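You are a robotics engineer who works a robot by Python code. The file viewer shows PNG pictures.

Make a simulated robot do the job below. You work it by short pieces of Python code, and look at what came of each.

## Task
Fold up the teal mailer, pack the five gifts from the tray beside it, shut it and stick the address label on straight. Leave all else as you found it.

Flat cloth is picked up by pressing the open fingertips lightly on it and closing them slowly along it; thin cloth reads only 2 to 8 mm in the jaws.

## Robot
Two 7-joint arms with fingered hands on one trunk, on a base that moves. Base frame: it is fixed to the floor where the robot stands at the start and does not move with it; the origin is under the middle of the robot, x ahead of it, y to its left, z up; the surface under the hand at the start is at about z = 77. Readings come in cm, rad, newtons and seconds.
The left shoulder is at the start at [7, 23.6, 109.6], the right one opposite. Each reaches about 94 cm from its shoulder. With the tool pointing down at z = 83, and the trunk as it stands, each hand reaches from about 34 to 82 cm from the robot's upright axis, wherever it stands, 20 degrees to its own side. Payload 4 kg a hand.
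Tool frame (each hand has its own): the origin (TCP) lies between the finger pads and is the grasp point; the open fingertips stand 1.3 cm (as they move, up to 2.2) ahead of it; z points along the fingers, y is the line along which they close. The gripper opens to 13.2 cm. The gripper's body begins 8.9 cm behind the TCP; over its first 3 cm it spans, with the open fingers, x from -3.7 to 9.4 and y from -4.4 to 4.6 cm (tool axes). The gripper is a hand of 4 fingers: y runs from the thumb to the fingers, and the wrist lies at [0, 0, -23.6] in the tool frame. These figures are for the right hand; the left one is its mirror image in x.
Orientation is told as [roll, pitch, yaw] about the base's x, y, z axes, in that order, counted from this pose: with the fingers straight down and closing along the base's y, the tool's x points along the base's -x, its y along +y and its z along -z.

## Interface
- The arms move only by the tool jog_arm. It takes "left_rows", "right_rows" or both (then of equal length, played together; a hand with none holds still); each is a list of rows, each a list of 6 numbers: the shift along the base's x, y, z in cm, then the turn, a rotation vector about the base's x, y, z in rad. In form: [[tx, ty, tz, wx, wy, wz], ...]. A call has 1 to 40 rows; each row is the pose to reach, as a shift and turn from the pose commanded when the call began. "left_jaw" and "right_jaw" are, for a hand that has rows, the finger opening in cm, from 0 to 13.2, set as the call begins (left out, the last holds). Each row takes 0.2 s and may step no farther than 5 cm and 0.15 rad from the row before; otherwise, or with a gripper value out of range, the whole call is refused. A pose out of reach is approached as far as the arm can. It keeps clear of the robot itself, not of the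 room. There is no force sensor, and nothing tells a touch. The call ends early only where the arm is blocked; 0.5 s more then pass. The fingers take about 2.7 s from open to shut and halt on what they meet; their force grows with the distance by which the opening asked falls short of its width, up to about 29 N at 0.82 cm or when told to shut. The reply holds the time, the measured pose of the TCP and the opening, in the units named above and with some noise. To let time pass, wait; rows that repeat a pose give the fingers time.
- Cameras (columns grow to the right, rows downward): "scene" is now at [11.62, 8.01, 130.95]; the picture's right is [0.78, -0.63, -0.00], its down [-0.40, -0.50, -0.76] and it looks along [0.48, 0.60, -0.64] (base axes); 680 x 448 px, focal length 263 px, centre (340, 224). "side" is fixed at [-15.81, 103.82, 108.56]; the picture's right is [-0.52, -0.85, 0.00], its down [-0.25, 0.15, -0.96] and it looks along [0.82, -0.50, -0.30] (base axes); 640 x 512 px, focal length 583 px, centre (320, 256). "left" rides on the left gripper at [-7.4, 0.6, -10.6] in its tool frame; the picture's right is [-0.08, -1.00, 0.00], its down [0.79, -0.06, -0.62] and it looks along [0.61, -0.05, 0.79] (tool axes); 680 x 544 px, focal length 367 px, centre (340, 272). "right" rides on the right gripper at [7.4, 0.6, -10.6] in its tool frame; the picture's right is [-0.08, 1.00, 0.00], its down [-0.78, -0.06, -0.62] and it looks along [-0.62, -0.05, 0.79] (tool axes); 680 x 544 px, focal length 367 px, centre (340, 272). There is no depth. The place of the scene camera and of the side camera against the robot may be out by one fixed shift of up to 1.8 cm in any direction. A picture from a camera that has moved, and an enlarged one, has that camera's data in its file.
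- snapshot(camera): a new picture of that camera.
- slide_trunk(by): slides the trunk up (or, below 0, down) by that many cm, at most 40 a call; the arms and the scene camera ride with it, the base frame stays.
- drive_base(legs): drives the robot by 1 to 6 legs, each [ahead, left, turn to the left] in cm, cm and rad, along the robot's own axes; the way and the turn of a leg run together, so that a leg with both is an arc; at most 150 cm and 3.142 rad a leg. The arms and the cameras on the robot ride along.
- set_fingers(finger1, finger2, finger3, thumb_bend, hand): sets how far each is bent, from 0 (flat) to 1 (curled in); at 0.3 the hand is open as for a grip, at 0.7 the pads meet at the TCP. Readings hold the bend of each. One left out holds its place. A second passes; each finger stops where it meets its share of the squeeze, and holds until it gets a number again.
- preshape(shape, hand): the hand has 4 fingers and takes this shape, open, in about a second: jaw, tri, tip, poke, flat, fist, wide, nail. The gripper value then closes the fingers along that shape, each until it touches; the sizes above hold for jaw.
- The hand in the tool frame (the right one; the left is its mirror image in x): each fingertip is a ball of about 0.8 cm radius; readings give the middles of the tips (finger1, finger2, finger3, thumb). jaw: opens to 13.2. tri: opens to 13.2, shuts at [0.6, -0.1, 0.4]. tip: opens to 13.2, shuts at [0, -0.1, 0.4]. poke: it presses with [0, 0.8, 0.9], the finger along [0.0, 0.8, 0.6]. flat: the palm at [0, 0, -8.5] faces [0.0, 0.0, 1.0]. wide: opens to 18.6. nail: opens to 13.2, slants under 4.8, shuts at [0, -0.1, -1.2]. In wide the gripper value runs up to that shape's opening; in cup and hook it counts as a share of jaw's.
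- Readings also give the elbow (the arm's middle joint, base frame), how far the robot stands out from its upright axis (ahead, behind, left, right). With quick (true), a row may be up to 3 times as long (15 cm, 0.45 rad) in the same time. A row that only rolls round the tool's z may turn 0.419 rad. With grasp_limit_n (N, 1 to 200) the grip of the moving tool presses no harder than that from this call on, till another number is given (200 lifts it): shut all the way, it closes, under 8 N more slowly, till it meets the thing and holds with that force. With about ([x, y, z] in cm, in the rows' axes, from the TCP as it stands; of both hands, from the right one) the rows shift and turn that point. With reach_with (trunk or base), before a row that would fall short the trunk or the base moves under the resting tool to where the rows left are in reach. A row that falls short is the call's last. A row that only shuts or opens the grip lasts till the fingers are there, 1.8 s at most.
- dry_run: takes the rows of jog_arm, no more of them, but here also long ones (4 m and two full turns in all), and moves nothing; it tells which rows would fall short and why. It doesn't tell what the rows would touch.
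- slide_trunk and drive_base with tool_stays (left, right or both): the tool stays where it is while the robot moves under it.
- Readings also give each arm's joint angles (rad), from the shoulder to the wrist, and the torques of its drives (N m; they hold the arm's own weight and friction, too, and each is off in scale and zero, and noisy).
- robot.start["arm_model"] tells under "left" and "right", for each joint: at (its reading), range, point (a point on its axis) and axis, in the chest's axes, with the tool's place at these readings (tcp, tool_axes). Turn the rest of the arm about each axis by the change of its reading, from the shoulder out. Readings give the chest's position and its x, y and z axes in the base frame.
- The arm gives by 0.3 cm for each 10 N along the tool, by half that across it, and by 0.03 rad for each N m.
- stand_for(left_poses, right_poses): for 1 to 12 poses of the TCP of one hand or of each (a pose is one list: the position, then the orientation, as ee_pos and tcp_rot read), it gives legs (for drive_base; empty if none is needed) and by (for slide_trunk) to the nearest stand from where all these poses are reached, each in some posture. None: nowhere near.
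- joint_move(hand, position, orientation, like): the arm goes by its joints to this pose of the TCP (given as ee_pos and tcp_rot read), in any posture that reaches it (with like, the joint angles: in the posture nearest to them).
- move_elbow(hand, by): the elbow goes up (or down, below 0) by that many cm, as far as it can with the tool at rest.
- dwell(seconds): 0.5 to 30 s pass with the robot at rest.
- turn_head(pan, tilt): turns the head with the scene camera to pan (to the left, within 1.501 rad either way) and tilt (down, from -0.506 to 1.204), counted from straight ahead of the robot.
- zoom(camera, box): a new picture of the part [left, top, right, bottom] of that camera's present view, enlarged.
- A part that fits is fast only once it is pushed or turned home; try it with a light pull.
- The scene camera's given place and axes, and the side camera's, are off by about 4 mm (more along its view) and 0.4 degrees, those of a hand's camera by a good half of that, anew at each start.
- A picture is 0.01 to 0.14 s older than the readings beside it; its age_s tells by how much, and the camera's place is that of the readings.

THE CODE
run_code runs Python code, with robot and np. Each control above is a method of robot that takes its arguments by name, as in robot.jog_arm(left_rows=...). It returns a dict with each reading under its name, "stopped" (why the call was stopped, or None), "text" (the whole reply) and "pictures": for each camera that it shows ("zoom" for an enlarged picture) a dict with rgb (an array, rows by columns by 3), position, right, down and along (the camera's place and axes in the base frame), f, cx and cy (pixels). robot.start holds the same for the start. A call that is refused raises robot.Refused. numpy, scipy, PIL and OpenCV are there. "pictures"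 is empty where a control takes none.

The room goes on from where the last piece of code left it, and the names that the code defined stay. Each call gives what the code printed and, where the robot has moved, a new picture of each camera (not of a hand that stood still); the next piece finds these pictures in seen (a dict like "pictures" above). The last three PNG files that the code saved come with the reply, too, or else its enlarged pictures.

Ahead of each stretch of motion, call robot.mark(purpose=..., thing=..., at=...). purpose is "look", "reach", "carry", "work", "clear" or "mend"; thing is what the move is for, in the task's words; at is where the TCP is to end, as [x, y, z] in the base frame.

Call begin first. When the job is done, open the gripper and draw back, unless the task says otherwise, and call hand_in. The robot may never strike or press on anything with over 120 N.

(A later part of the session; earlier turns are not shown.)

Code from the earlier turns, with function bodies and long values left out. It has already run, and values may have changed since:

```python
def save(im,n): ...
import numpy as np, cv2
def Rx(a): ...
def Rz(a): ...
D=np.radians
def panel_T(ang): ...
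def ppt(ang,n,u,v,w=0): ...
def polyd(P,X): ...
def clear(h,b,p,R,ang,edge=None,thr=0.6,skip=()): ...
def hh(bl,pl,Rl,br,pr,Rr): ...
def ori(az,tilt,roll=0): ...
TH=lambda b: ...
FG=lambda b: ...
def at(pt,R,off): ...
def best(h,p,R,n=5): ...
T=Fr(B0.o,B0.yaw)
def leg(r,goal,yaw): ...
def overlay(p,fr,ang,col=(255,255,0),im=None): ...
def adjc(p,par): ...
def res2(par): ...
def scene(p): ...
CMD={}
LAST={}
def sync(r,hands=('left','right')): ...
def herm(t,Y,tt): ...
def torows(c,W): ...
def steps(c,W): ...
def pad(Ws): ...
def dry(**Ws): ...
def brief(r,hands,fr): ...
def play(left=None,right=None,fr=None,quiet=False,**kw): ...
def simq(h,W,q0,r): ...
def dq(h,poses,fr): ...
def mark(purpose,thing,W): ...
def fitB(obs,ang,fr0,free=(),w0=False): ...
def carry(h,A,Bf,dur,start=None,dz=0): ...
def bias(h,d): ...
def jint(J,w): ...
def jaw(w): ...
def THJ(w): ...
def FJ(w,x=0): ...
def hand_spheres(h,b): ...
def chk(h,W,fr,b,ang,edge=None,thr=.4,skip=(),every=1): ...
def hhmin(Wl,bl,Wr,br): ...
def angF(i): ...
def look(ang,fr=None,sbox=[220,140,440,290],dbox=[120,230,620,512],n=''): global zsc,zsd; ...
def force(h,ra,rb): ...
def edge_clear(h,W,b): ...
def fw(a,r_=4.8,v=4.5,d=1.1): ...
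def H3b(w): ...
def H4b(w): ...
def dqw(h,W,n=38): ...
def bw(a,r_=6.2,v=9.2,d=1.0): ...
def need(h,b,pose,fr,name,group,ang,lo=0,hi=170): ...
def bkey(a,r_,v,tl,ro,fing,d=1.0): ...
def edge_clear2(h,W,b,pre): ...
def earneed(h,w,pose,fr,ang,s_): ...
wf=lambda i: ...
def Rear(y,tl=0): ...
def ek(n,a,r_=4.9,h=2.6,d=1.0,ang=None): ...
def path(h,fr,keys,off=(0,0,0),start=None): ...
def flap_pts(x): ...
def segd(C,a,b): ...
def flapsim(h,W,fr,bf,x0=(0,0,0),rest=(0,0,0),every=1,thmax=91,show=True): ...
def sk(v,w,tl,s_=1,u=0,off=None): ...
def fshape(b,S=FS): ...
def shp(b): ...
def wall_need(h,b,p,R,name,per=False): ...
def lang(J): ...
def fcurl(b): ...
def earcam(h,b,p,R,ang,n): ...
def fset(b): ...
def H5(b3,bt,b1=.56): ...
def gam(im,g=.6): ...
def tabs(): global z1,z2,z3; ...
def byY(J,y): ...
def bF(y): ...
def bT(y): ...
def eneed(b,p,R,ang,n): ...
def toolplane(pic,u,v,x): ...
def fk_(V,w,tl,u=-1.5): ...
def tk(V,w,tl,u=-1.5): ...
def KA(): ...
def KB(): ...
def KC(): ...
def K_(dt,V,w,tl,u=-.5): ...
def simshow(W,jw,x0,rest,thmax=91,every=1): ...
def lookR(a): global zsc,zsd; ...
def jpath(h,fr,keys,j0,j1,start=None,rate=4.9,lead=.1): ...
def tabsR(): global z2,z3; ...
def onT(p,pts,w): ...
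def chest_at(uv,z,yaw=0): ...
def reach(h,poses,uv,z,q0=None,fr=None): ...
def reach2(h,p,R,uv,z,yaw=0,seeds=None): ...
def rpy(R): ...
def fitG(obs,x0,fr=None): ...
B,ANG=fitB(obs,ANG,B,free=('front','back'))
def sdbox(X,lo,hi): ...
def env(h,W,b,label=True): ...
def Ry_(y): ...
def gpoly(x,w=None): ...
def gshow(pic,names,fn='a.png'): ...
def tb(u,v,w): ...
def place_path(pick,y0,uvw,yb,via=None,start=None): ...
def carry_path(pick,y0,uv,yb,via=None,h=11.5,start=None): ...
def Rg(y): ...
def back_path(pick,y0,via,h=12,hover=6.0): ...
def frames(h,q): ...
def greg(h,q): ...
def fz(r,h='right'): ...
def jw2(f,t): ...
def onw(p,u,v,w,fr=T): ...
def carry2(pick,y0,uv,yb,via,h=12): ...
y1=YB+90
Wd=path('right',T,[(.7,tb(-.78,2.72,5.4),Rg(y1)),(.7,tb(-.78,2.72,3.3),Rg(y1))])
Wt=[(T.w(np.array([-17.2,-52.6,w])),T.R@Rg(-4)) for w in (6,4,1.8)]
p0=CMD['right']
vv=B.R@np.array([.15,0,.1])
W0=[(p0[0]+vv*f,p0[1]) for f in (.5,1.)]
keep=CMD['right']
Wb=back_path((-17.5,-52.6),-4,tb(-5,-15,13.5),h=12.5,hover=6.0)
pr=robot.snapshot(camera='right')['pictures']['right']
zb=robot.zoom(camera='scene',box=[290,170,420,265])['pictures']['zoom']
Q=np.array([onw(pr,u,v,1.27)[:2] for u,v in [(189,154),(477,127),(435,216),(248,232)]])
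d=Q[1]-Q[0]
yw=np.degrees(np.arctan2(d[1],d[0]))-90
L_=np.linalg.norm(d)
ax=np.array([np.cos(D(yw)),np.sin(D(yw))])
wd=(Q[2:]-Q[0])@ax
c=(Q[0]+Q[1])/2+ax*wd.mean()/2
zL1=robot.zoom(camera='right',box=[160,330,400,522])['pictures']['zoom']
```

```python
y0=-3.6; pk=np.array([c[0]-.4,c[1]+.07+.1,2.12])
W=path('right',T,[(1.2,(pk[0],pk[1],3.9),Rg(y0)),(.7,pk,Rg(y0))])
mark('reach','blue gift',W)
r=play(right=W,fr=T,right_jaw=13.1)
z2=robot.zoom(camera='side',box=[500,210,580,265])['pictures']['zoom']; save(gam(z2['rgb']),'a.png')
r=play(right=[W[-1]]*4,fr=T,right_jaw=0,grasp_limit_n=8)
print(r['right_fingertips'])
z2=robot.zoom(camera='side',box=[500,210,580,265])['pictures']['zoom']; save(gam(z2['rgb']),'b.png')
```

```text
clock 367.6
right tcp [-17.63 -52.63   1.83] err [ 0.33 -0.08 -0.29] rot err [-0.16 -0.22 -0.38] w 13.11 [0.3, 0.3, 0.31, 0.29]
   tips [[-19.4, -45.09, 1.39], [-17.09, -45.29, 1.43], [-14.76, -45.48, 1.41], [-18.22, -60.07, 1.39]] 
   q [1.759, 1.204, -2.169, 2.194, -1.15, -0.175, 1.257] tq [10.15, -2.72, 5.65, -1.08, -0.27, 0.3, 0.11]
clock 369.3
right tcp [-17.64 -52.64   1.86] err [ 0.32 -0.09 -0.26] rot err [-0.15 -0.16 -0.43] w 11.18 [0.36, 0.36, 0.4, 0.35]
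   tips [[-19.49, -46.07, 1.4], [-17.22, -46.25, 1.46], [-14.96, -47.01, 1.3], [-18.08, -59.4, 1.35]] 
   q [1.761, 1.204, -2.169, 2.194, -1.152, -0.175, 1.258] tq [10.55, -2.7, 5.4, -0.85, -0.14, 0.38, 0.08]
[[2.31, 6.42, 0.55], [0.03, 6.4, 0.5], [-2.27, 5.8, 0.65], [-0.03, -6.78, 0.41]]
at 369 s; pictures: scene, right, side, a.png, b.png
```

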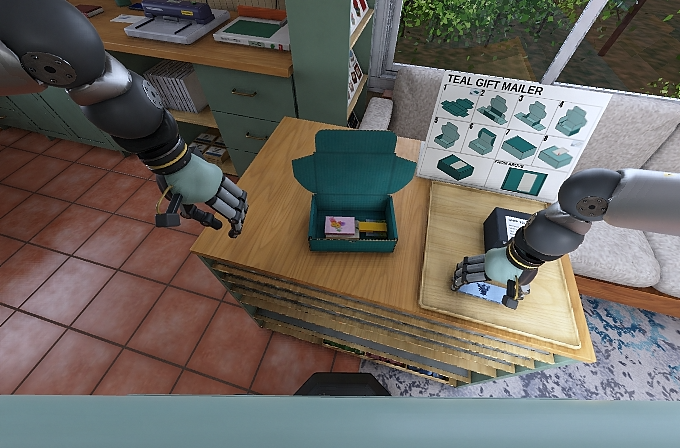

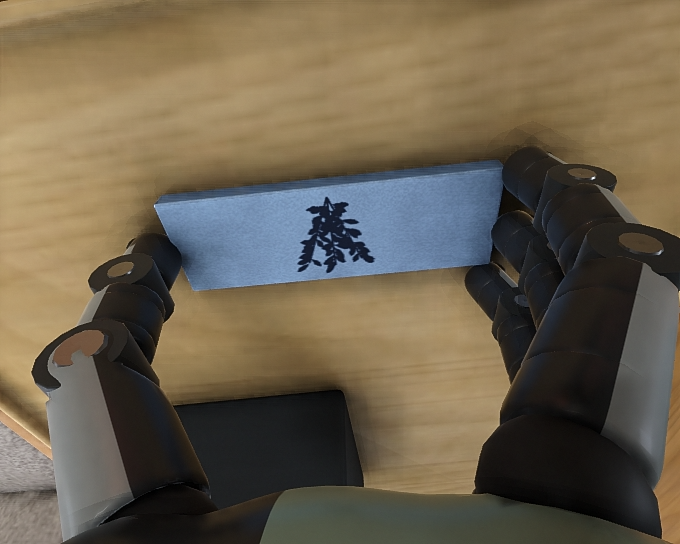

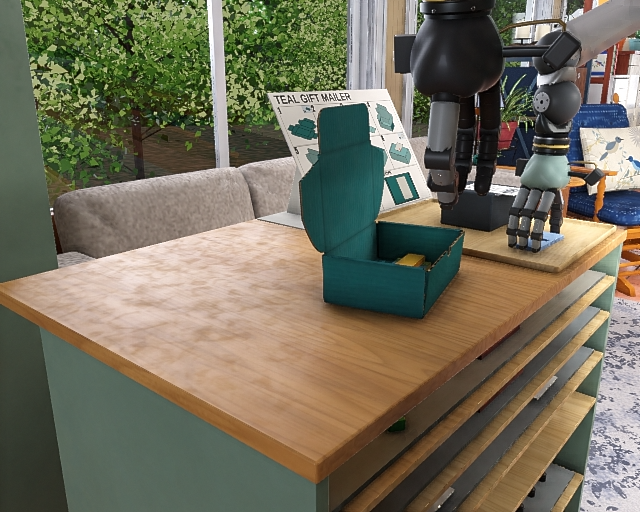

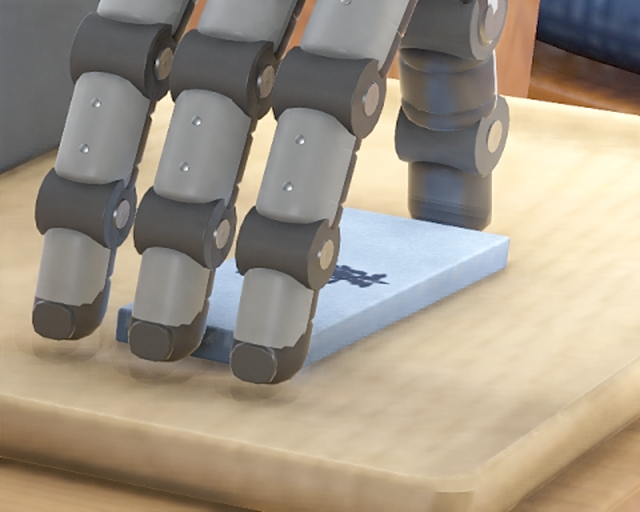

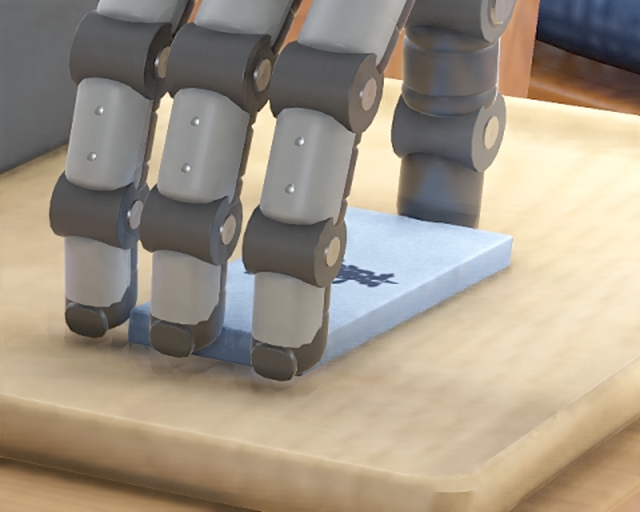

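```python
p=T.l(CMD['right'][0])
W=path('right',T,[(.5,p+[0,0,.5],Rg(y0)),(.7,p+[0,0,3.0],Rg(y0))])
robot.mark(purpose='carry',thing='blue gift',at=[float(v) for v in T.w(np.array(tb(-.2,0,3.8)))])
r=play(right=W,fr=T); print(r['right_fingertips'])
z2=robot.zoom(camera='side',box=[500,200,580,265])['pictures']['zoom']; save(gam(z2['rgb']),'b.png')
```

```text
clock 371.0
right tcp [-17.65 -52.45   4.91] err [ 0.31  0.1  -0.21] rot err [-0.14  0.07 -0.09] w 9.47 [0.43, 0.43, 0.43, 0.41]
   tips [[-19.62, -47.04, 4.3], [-17.35, -47.18, 4.4], [-14.97, -47.42, 4.39], [-17.97, -57.69, 4.31]] 
   q [1.82, 1.23, -2.129, 2.238, -1.234, -0.119, 1.285] tq [10.23, -3.28, 5.85, -1.21, -0.33, 0.23, 0.09]
[[2.31, 5.26, 0.69], [0.03, 5.27, 0.59], [-2.36, 5.18, 0.6], [-0.02, -5.26, 0.52]]
at 371 s; pictures: scene, right, side, b.png
```

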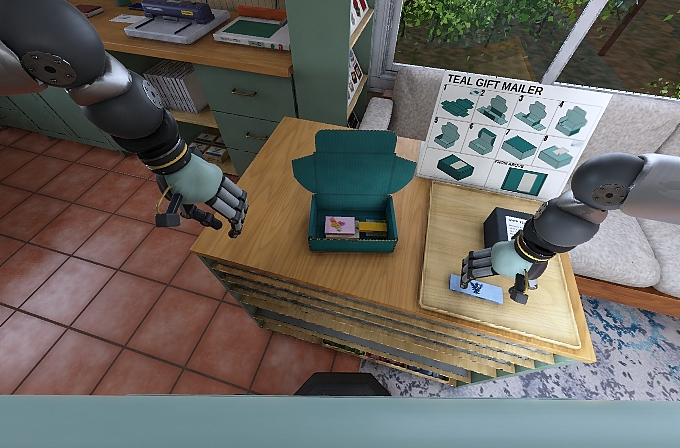

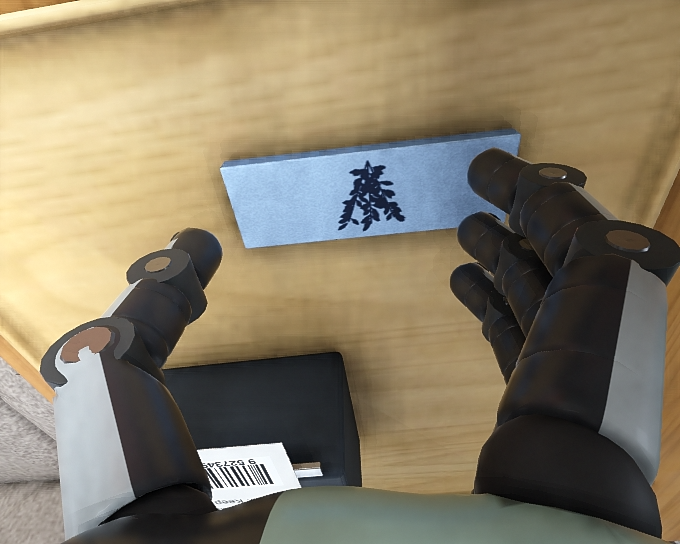

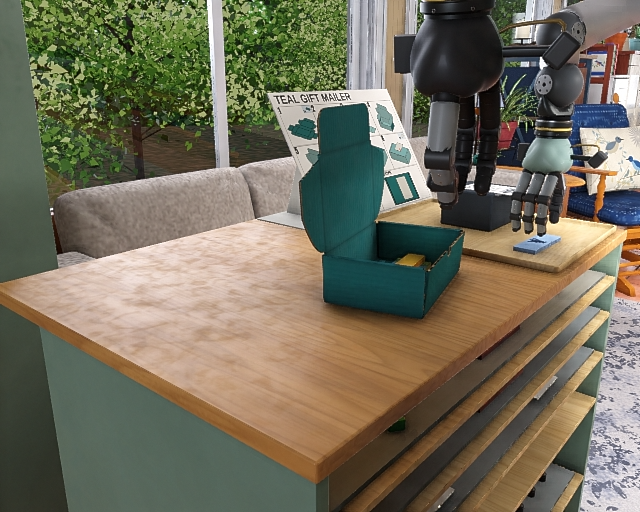

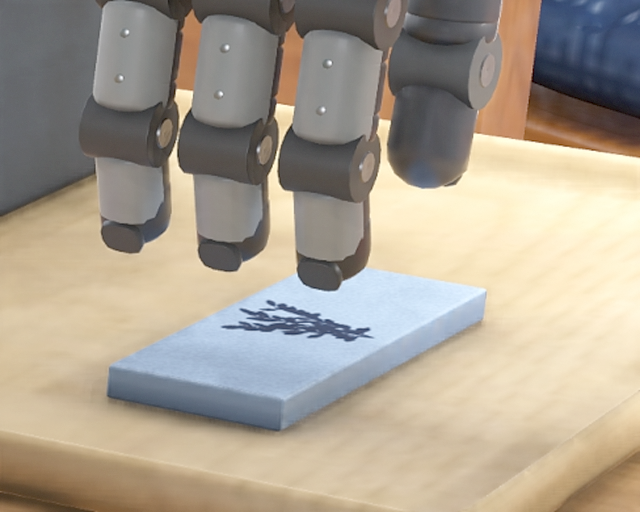

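```python
rr=robot.snapshot(camera='right'); pr=rr['pictures']['right']; save(pr['rgb'],'a.png'); print(rr.get('right_width'),rr.get('clock'))
Q=np.array([onw(pr,u,v,1.25)[:2] for u,v in [(220,167),(521,133),(440,230),(245,248)]]); print(Q.round(2))
d=Q[1]-Q[0]; yw=np.degrees(np.arctan2(d[1],d[0]))-90; L_=np.linalg.norm(d); ax=np.array([np.cos(D(yw)),np.sin(D(yw))]); wd=(Q[2:]-Q[0])@ax; print(yw,L_,wd)
c=(Q[0]+Q[1])/2+ax*wd.mean()/2; print(c)
y0=yw+90
W=path('right',T,[(1.4,(c[0]-.6,c[1]+.6,5.6),Rg(40)),(1.4,(c[0]-.3,c[1],5.0),Rg(y0))])
print(len(W),env('right',W,jaw(9)),env('right',W[-1:],jaw(13.2)),dqw('right',W))
```

```text
None None
[[-19.99 -56.99]
 [-19.59 -45.36]
 [-15.73 -48.29]
 [-16.11 -57.17]]
-1.928420331634186 11.630095782100417 [3.96 3.88]
[-17.83 -51.24]
16 {'label': (1.97, 'thd', 9)} {} ('every row is in reach', 1)
at 373 s; pictures: scene, right, side, a.png
```

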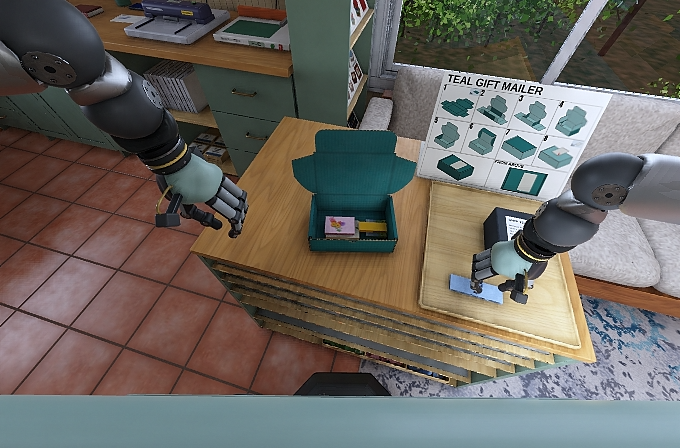

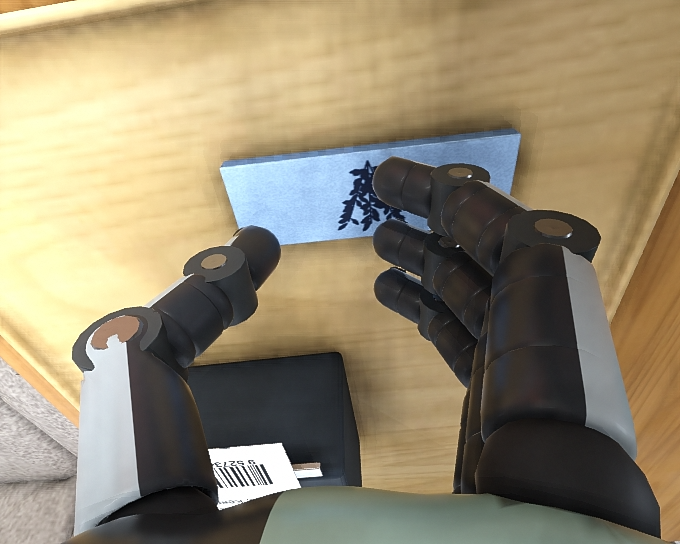

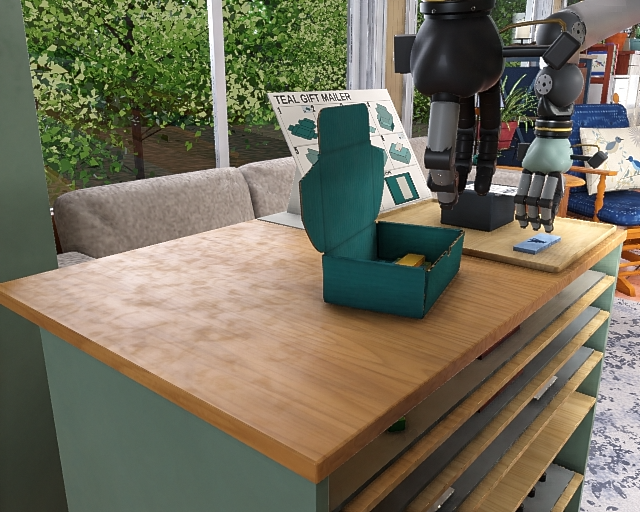

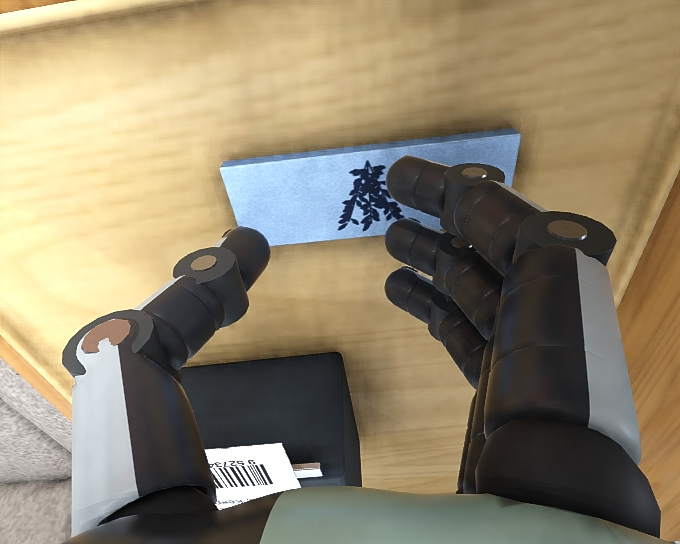

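```python
W=path('right',T,[(1.2,(c[0]-.6,c[1]+.4,5.4),Ry_(42)),(1.2,(c[0]-.3,c[1],5.0),Ry_(y0))])
robot.mark(purpose='mend',thing='blue gift',at=[float(v) for v in T.w(np.array([c[0],c[1],.5]))])
r=play(right=W,fr=T,right_jaw=6)
r=robot.preshape(shape='nail',hand='right'); LAST['r']=r; brief(r,['right'],T); print(r['right_fingertips'])
```

```text
clock 376.7
right tcp [-17.79 -51.11   4.67] err [ 0.34  0.13 -0.33] rot err [-0.34  0.01  0.03] w 5.91 [0.52, 0.52, 0.52, 0.52]
   tips [[-21.77, -53.31, 4.21], [-21.42, -51.01, 4.18], [-21.38, -48.73, 4.11], [-13.89, -51.21, 4.25]] 
   q [1.873, 1.148, -2.21, 2.243, -1.197, -0.119, -0.244] tq [10.44, -3.33, 5.67, -1.53, -0.4, 0.23, 0.06]
right tcp [-17.79 -51.12   4.66] err [ 0.34  0.12 -0.34] rot err [-0.4  -0.04 -0.15] w 13.16 [0.07, 0.3, 0.08, 0.31]
   tips [[-27.6, -53.03, 5.5], [-25.1, -50.8, 4.07], [-27.23, -48.47, 5.22], [-10.71, -51.3, 4.21]] 
   q [1.873, 1.148, -2.21, 2.243, -1.196, -0.119, -0.243] tq [10.8, -2.89, 5.5, -1.44, -0.39, 0.34, 0.05]
[[2.27, 9.73, -0.83], [-0.06, 7.32, 0.58], [-2.3, 9.53, -0.59], [-0.08, -7.08, 0.46]]
at 378 s; pictures: scene, right, side
```

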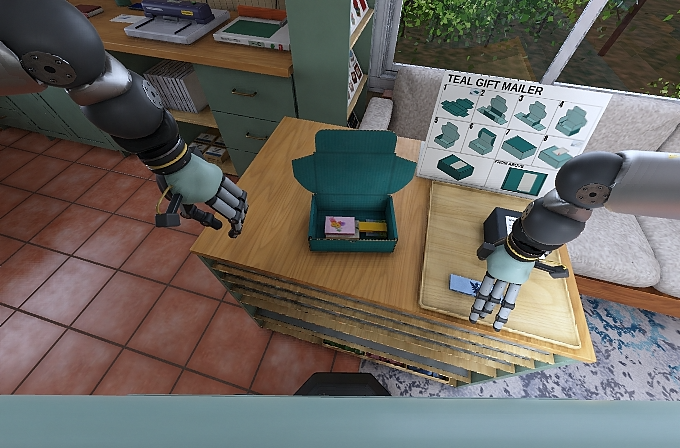

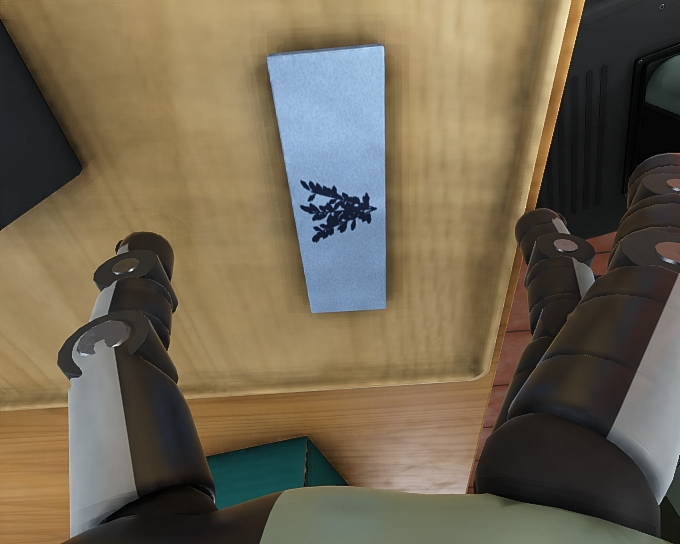

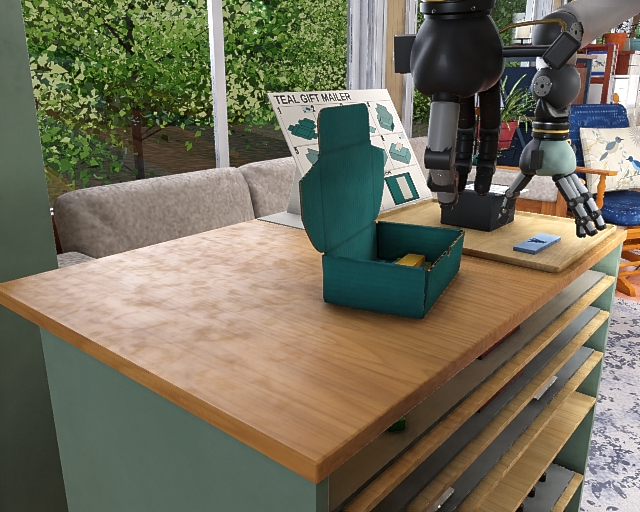

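```python
pr=seen['right']
Q=np.array([onw(pr,u,v,1.25)[:2] for u,v in [(267,56),(384,46),(386,308),(311,312)]]); print(Q.round(2),Q.mean(0))
d=(Q[2]+Q[3]-Q[0]-Q[1])/2; yw=np.degrees(np.arctan2(d[1],d[0])); print(yw)
c=Q.mean(0); y0=yw
W=path('right',T,[(1.8,(c[0]-.34,c[1]-.1,3.2),Ry_(y0))])
r=play(right=W,fr=T,right_jaw=4.8); print(r['right_fingertips'])
z2=robot.zoom(camera='side',box=[500,195,600,270])['pictures']['zoom']; save(gam(z2['rgb']),'b.png')
```

```text
[[-16.07 -56.94]
 [-19.92 -56.78]
 [-19.55 -45.04]
 [-15.62 -45.2 ]] [-17.79 -50.99]
88.01327870496904
clock 381.6
right tcp [-17.74 -51.06   2.83] err [ 0.39  0.03 -0.37] rot err [-0.4  -0.04  0.03] w 4.87 [0.02, 0.59, 0.0, 0.42]
   tips [[-27.89, -53.05, 3.88], [-20.94, -50.88, 3.85], [-28.02, -48.39, 4.08], [-14.35, -51.12, 4.17]] 
   q [1.824, 1.131, -2.218, 2.215, -1.155, -0.154, -0.26] tq [10.6, -2.26, 5.64, -1.48, -0.31, 0.38, 0.0]
[[2.34, 10.08, -1.04], [-0.07, 3.2, -1.02], [-2.31, 10.36, -1.28], [-0.05, -3.39, -1.34]]
at 382 s; pictures: scene, right, side, b.png
```

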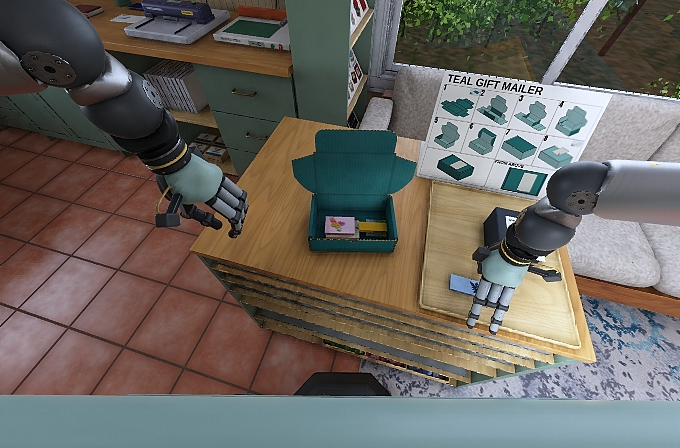

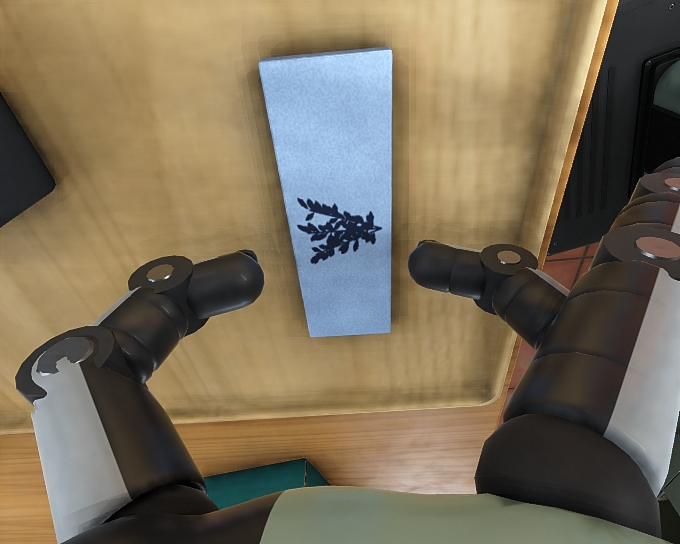

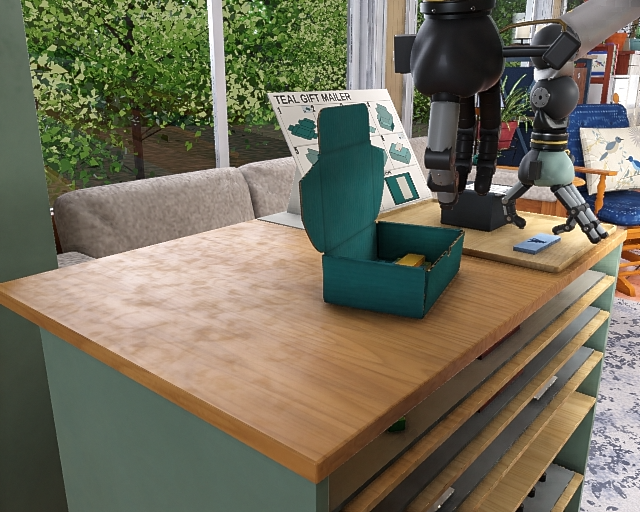

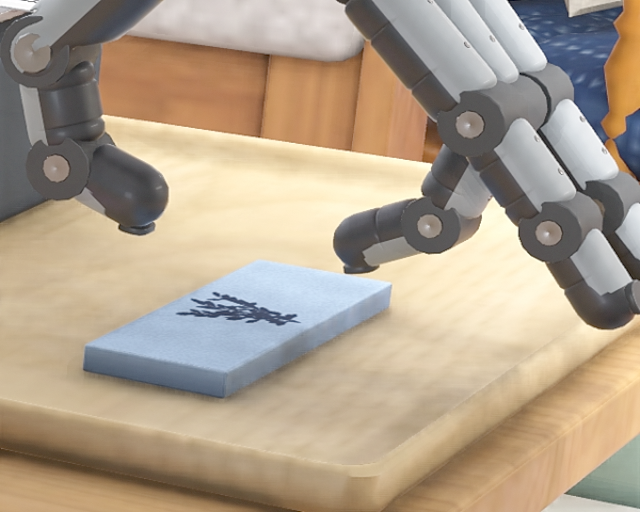

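```python
def Rn_(y,t=2.8): return Rz(D(y))@Rx(D(t))@ori(90,0)
W=path('right',T,[(.6,(c[0]-.38-.1,c[1]-.03,1.3),Rn_(y0)),(.6,(c[0]-.38-.1,c[1]-.03,.45),Rn_(y0))])
r=play(right=W,fr=T); print(r['right_fingertips'])
z2=robot.zoom(camera='side',box=[505,220,575,270])['pictures']['zoom']; save(gam(z2['rgb']),'b.png')
```

```text
clock 383.0
right tcp [-17.9  -51.18   0.36] err [ 0.38 -0.16 -0.09] rot err [-0.12 -0.1  -0.09] w 4.84 [0.02, 0.59, 0.0, 0.42]
   tips [[-27.99, -53.15, 1.88], [-21.04, -50.99, 1.53], [-28.09, -48.49, 2.12], [-14.45, -51.25, 1.54]] 
   q [1.728, 1.112, -2.182, 2.145, -1.131, -0.136, -0.304] tq [9.66, -0.93, 4.19, -0.81, -0.65, 0.35, 0.03]
[[2.34, 10.08, -1.04], [-0.07, 3.2, -1.02], [-2.31, 10.36, -1.28], [-0.05, -3.39, -1.34]]
at 383 s; pictures: scene, right, side, b.png
```

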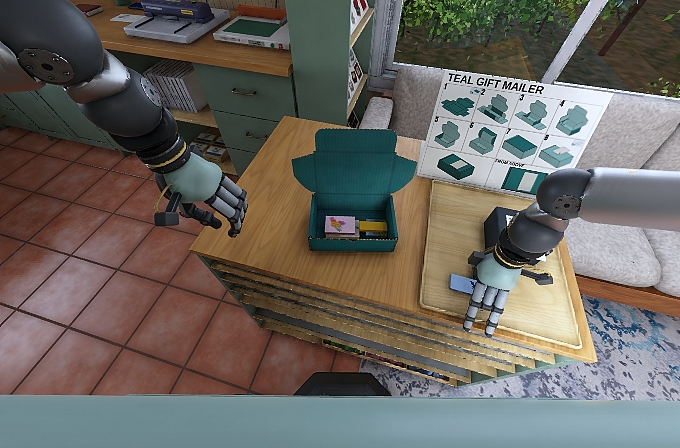

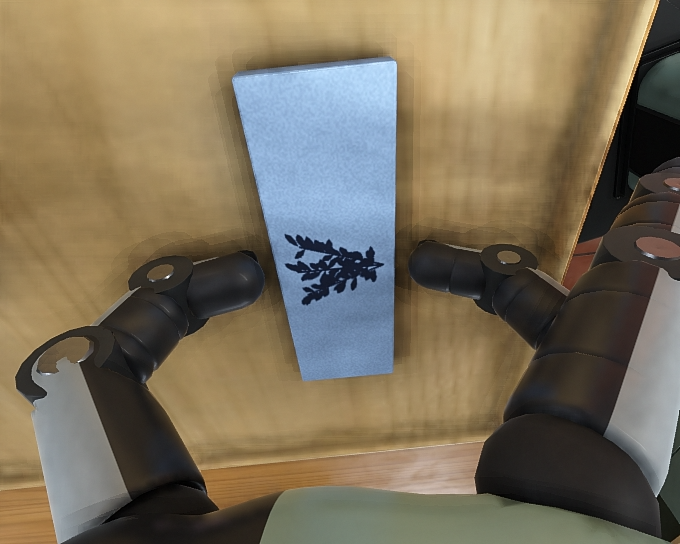

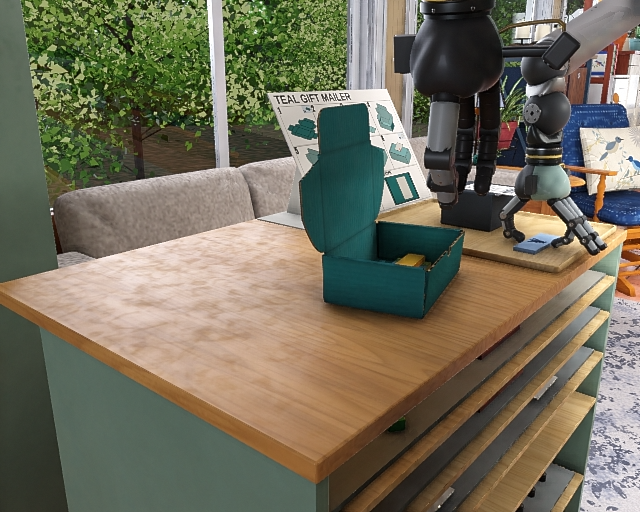

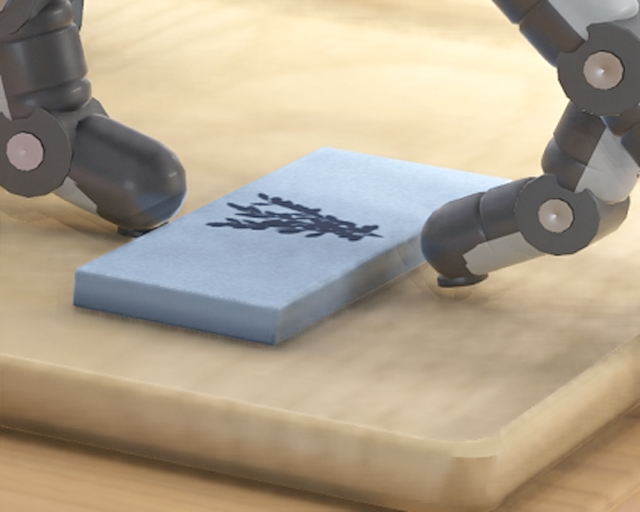

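```python
r=play(right=[W[-1]]*6,fr=T,right_jaw=0,grasp_limit_n=5); print(r['right_fingertips'])
z2=robot.zoom(camera='side',box=[505,220,575,270])['pictures']['zoom']; save(gam(z2['rgb']),'b.png')
z=robot.zoom(camera='right',box=[200,190,470,350])['pictures']['zoom']; save(gam(z['rgb']),'a.png')
```

```text
clock 385.2
right tcp [-17.97 -50.99   0.32] err [ 0.3   0.03 -0.13] rot err [-0.11  0.18 -0.09] w 3.48 [0.14, 0.65, 0.12, 0.43]
   tips [[-26.95, -52.98, 0.98], [-20.29, -50.84, 1.57], [-26.95, -48.45, 1.03], [-14.97, -51.08, 1.45]] 
   q [1.728, 1.11, -2.182, 2.142, -1.131, -0.129, -0.305] tq [10.43, -2.15, 5.0, -1.88, -0.25, 0.05, 0.02]
[[2.32, 8.93, -0.19], [-0.06, 2.39, -1.13], [-2.21, 9.09, -0.24], [-0.01, -2.94, -1.28]]
at 385 s; pictures: scene, right, side, b.png, a.png
```

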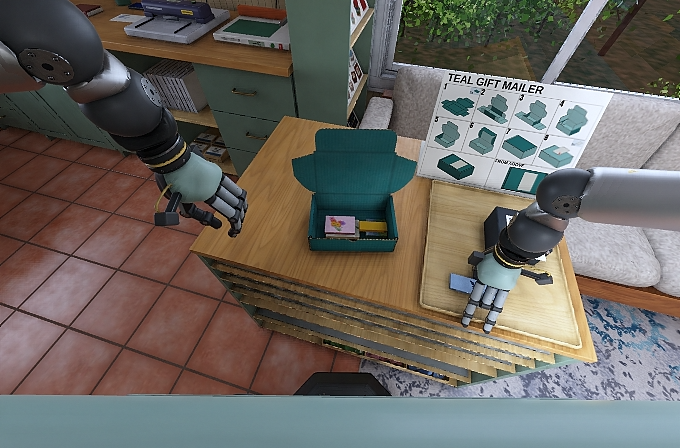

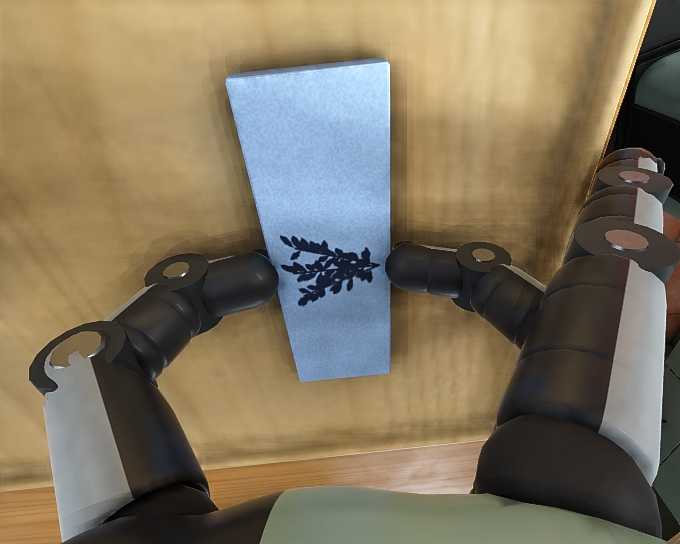

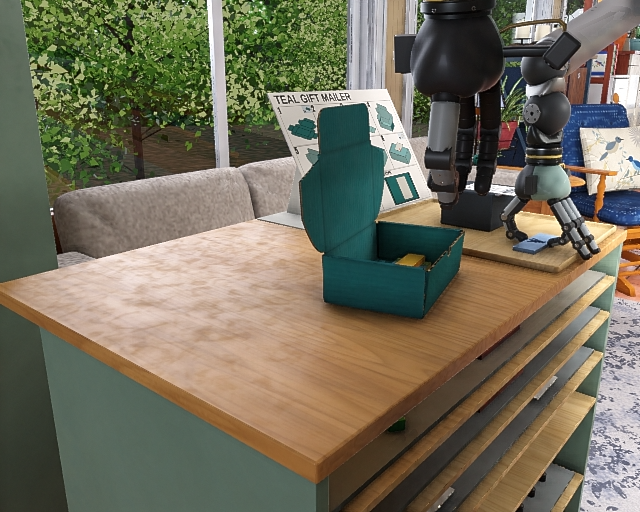

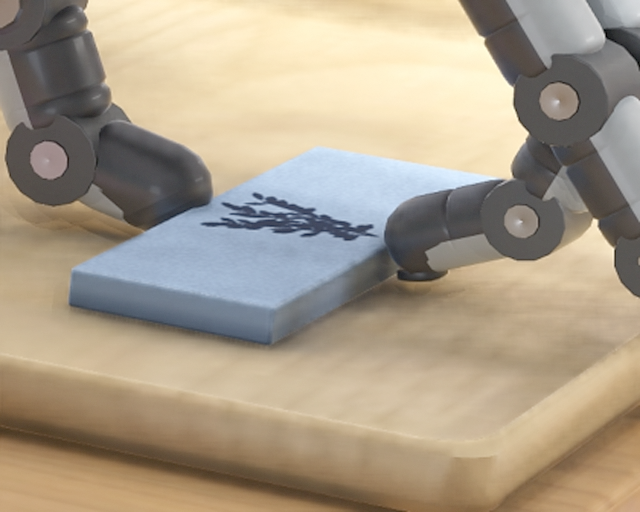

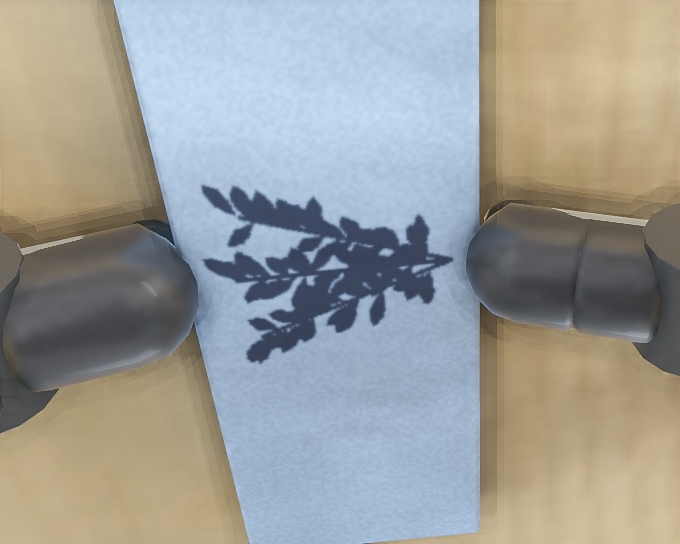

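```python
p0=CMD['right']
W=[(p0[0]+np.array([0,0,z]),p0[1]) for z in (.4,1.1,1.9,2.7,3.4,3.8)]
robot.mark(purpose='carry',thing='blue gift',at=[float(v) for v in T.w(np.array(tb(-.2,0,2.5)))])
r=play(right=W,fr=T); print(r['right_fingertips'])
z2=robot.zoom(camera='side',box=[505,205,595,270])['pictures']['zoom']; save(gam(z2['rgb']),'b.png')
```

```text
clock 386.9
right tcp [-17.91 -50.91   3.72] err [ 0.36  0.11 -0.53] rot err [-0.11  0.01 -0.15] w 1.23 [0.0, 0.73, 0.02, 0.55]
   tips [[-28.26, -52.81, 5.43], [-19.02, -50.81, 4.96], [-27.92, -48.24, 5.32], [-16.01, -51.0, 4.86]] 
   q [1.801, 1.14, -2.138, 2.197, -1.22, -0.073, -0.267] tq [10.77, -3.0, 5.73, -1.72, -0.33, 0.41, 0.08]
[[2.29, 10.34, -1.2], [-0.06, 1.17, -1.18], [-2.29, 10.17, -1.11], [0.02, -1.84, -1.23]]
at 387 s; pictures: scene, right, side, b.png
```

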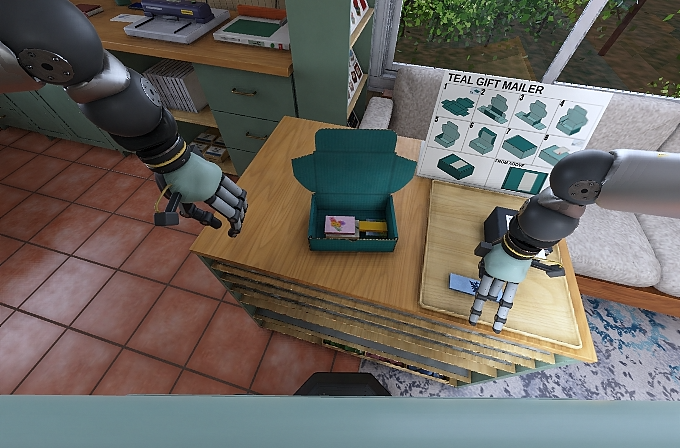

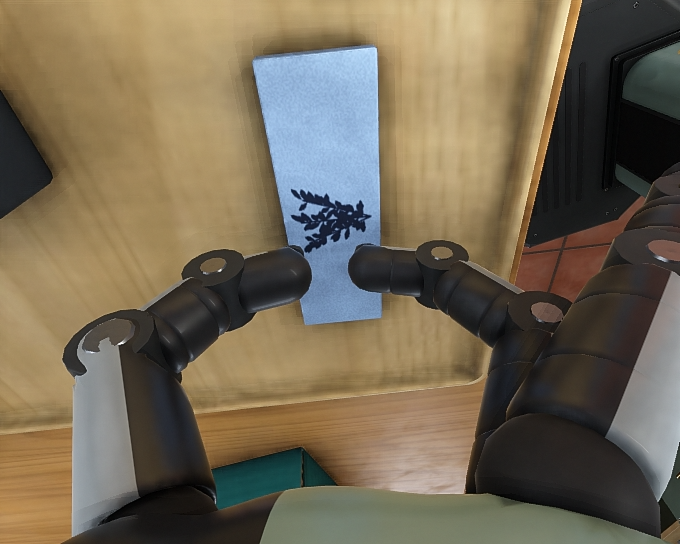

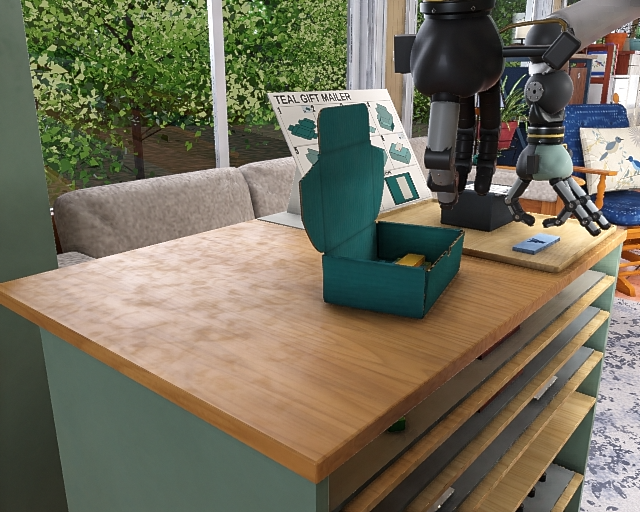

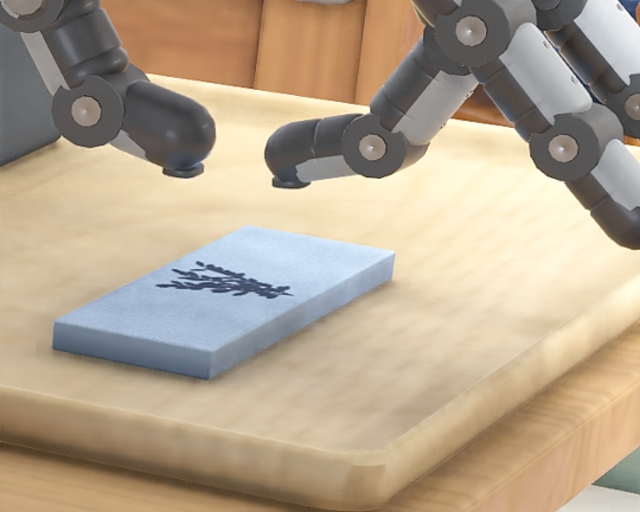

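```python
z2=robot.zoom(camera='side',box=[518,212,558,238])['pictures']['zoom']; save(gam(z2['rgb']),'b.png')
z=robot.zoom(camera='right',box=[260,225,400,320])['pictures']['zoom']; save(gam(z['rgb']),'a.png')
print(z2['f'],z['f'],T.R.T@np.array(z2['along']),T.l(np.array(z2['position'])))
```

```text
9325.4 1782.5 [ 0.61 -0.74 -0.3 ] [-52.74  51.95  31.56]
at 387 s; pictures: b.png, a.png
```

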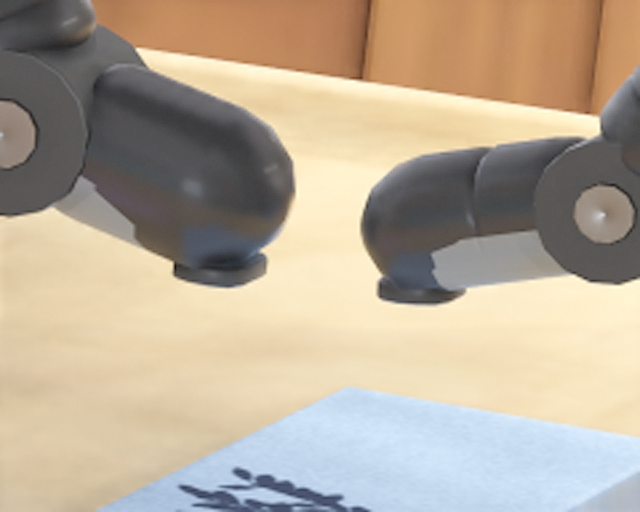

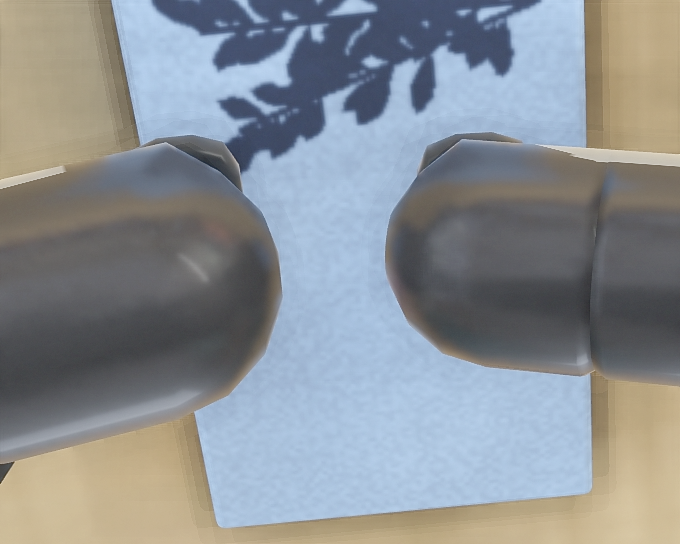

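```python
pr=seen['right']
Q=np.array([onw(pr,u,v,1.25)[:2] for u,v in [(253,59),(377,46),(382,318),(305,325)]]); print(Q.round(2),Q.mean(0))
d=(Q[2]+Q[3]-Q[0]-Q[1])/2; yw=np.degrees(np.arctan2(d[1],d[0])); print(yw)
c=Q.mean(0); y0=yw
W=path('right',T,[(.8,(c[0]-.36-.1,c[1]-.02,2.0),Rn_(y0,.4)),(.8,(c[0]-.36-.1,c[1]-.02,.68),Rn_(y0,.4))])
robot.mark(purpose='mend',thing='blue gift',at=[float(v) for v in W[-1][0]])
r=play(right=W,fr=T,right_jaw=4.8); print(r['right_fingertips'])
z2=robot.zoom(camera='side',box=[512,222,568,260])['pictures']['zoom']; save(gam(z2['rgb']),'b.png')
```

```text
[[-16.04 -56.89]
 [-19.87 -56.78]
 [-19.53 -44.99]
 [-15.62 -45.12]] [-17.77 -50.94]
88.15132084983301
clock 389.0
right tcp [-17.81 -50.86   0.25] err [ 0.42  0.1  -0.43] rot err [ 0.07  0.29 -0.23] w 4.89 [0.0, 0.59, 0.02, 0.42]
   tips [[-28.21, -52.78, 1.57], [-21.02, -50.72, 1.31], [-27.87, -48.21, 1.48], [-14.33, -50.99, 1.33]] 
   q [1.71, 1.121, -2.161, 2.173, -1.136, -0.187, -0.284] tq [10.93, -1.75, 5.7, -0.79, -0.34, 0.43, 0.03]
[[2.29, 10.34, -1.2], [-0.03, 3.23, -1.02], [-2.29, 10.17, -1.11], [0.0, -3.47, -1.12]]
at 389 s; pictures: scene, right, side, b.png
```

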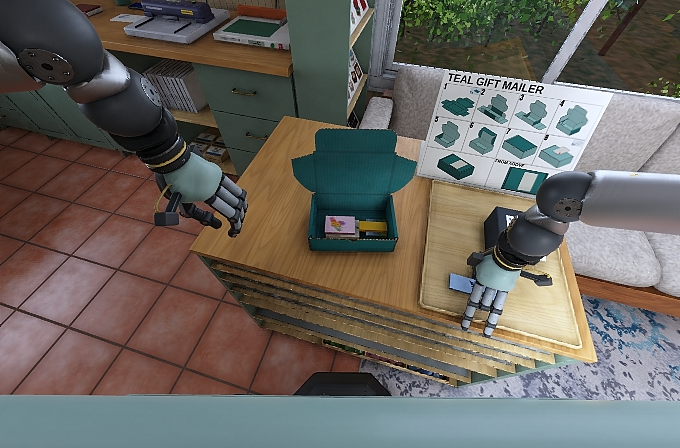

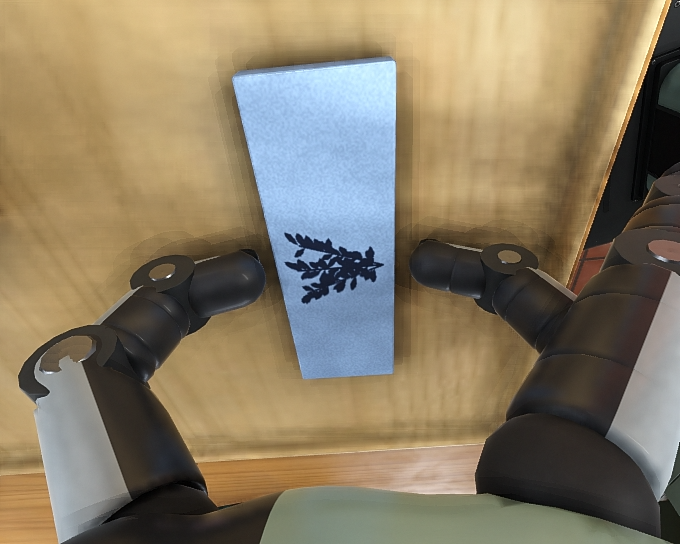

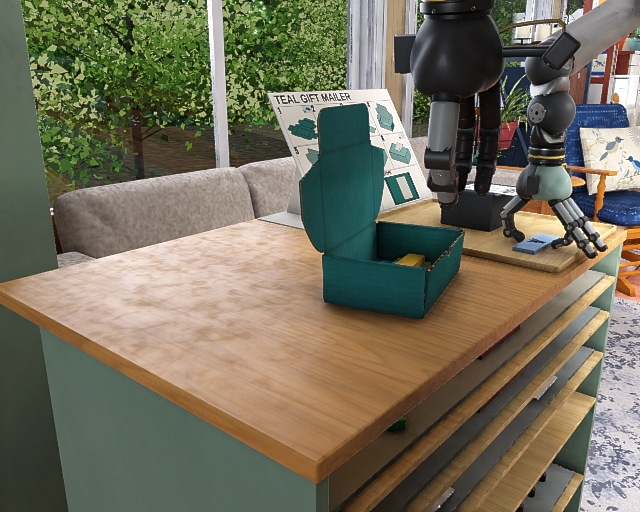

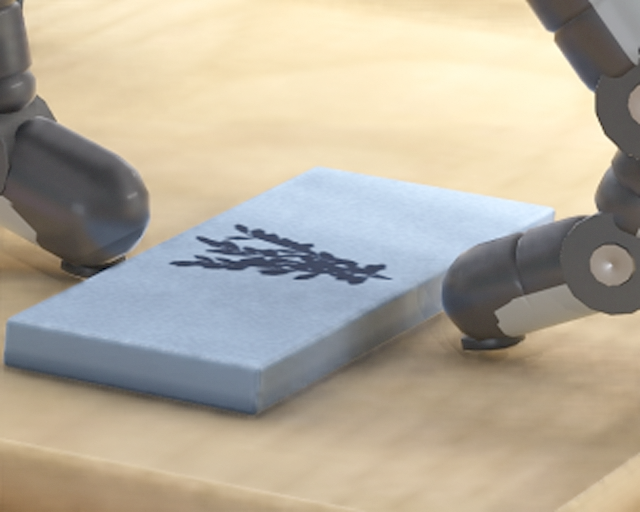

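```python
p0=CMD['right']
r=play(right=[p0]*6,fr=T,right_jaw=0,grasp_limit_n=5); print(r['right_fingertips'])
z2=robot.zoom(camera='side',box=[512,222,568,260])['pictures']['zoom']; save(gam(z2['rgb']),'a.png')
W=[(p0[0]+np.array([0,0,.07*(i+1)]),p0[1]) for i in range(10)]
r=play(right=W,fr=T); print(r['right_fingertips'])
z2=robot.zoom(camera='side',box=[512,222,568,260])['pictures']['zoom']; save(gam(z2['rgb']),'b.png')
```

```text
clock 391.1
right tcp [-18.07 -50.91   0.41] err [ 0.16  0.05 -0.27] rot err [-0.15  0.69 -0.4 ] w 3.45 [0.12, 0.65, 0.12, 0.46]
   tips [[-27.2, -52.84, 0.75], [-20.54, -50.82, 1.6], [-27.07, -48.19, 0.86], [-15.29, -51.02, 1.62]] 
   q [1.71, 1.122, -2.161, 2.171, -1.14, -0.178, -0.286] tq [11.64, -1.76, 5.86, -2.27, 0.05, -0.55, 0.01]
[[2.29, 9.06, -0.16], [0.01, 2.5, -1.14], [-2.36, 9.11, -0.28], [0.01, -2.76, -1.26]]
clock 393.5
right tcp [-17.92 -50.91   0.99] err [ 0.31  0.06 -0.39] rot err [-0.1   0.29 -0.34] w 3.36 [0.14, 0.65, 0.13, 0.46]
   tips [[-26.92, -52.89, 1.15], [-20.37, -50.82, 2.17], [-26.95, -48.25, 1.34], [-15.15, -51.02, 2.22]] 
   q [1.724, 1.129, -2.15, 2.183, -1.154, -0.175, -0.278] tq [12.0, -1.23, 6.02, -1.35, -0.39, -0.01, -0.05]
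[[2.33, 8.92, -0.05], [0.01, 2.47, -1.15], [-2.31, 9.13, -0.25], [0.01, -2.76, -1.26]]
at 393 s; pictures: scene, right, side, a.png, b.png
```

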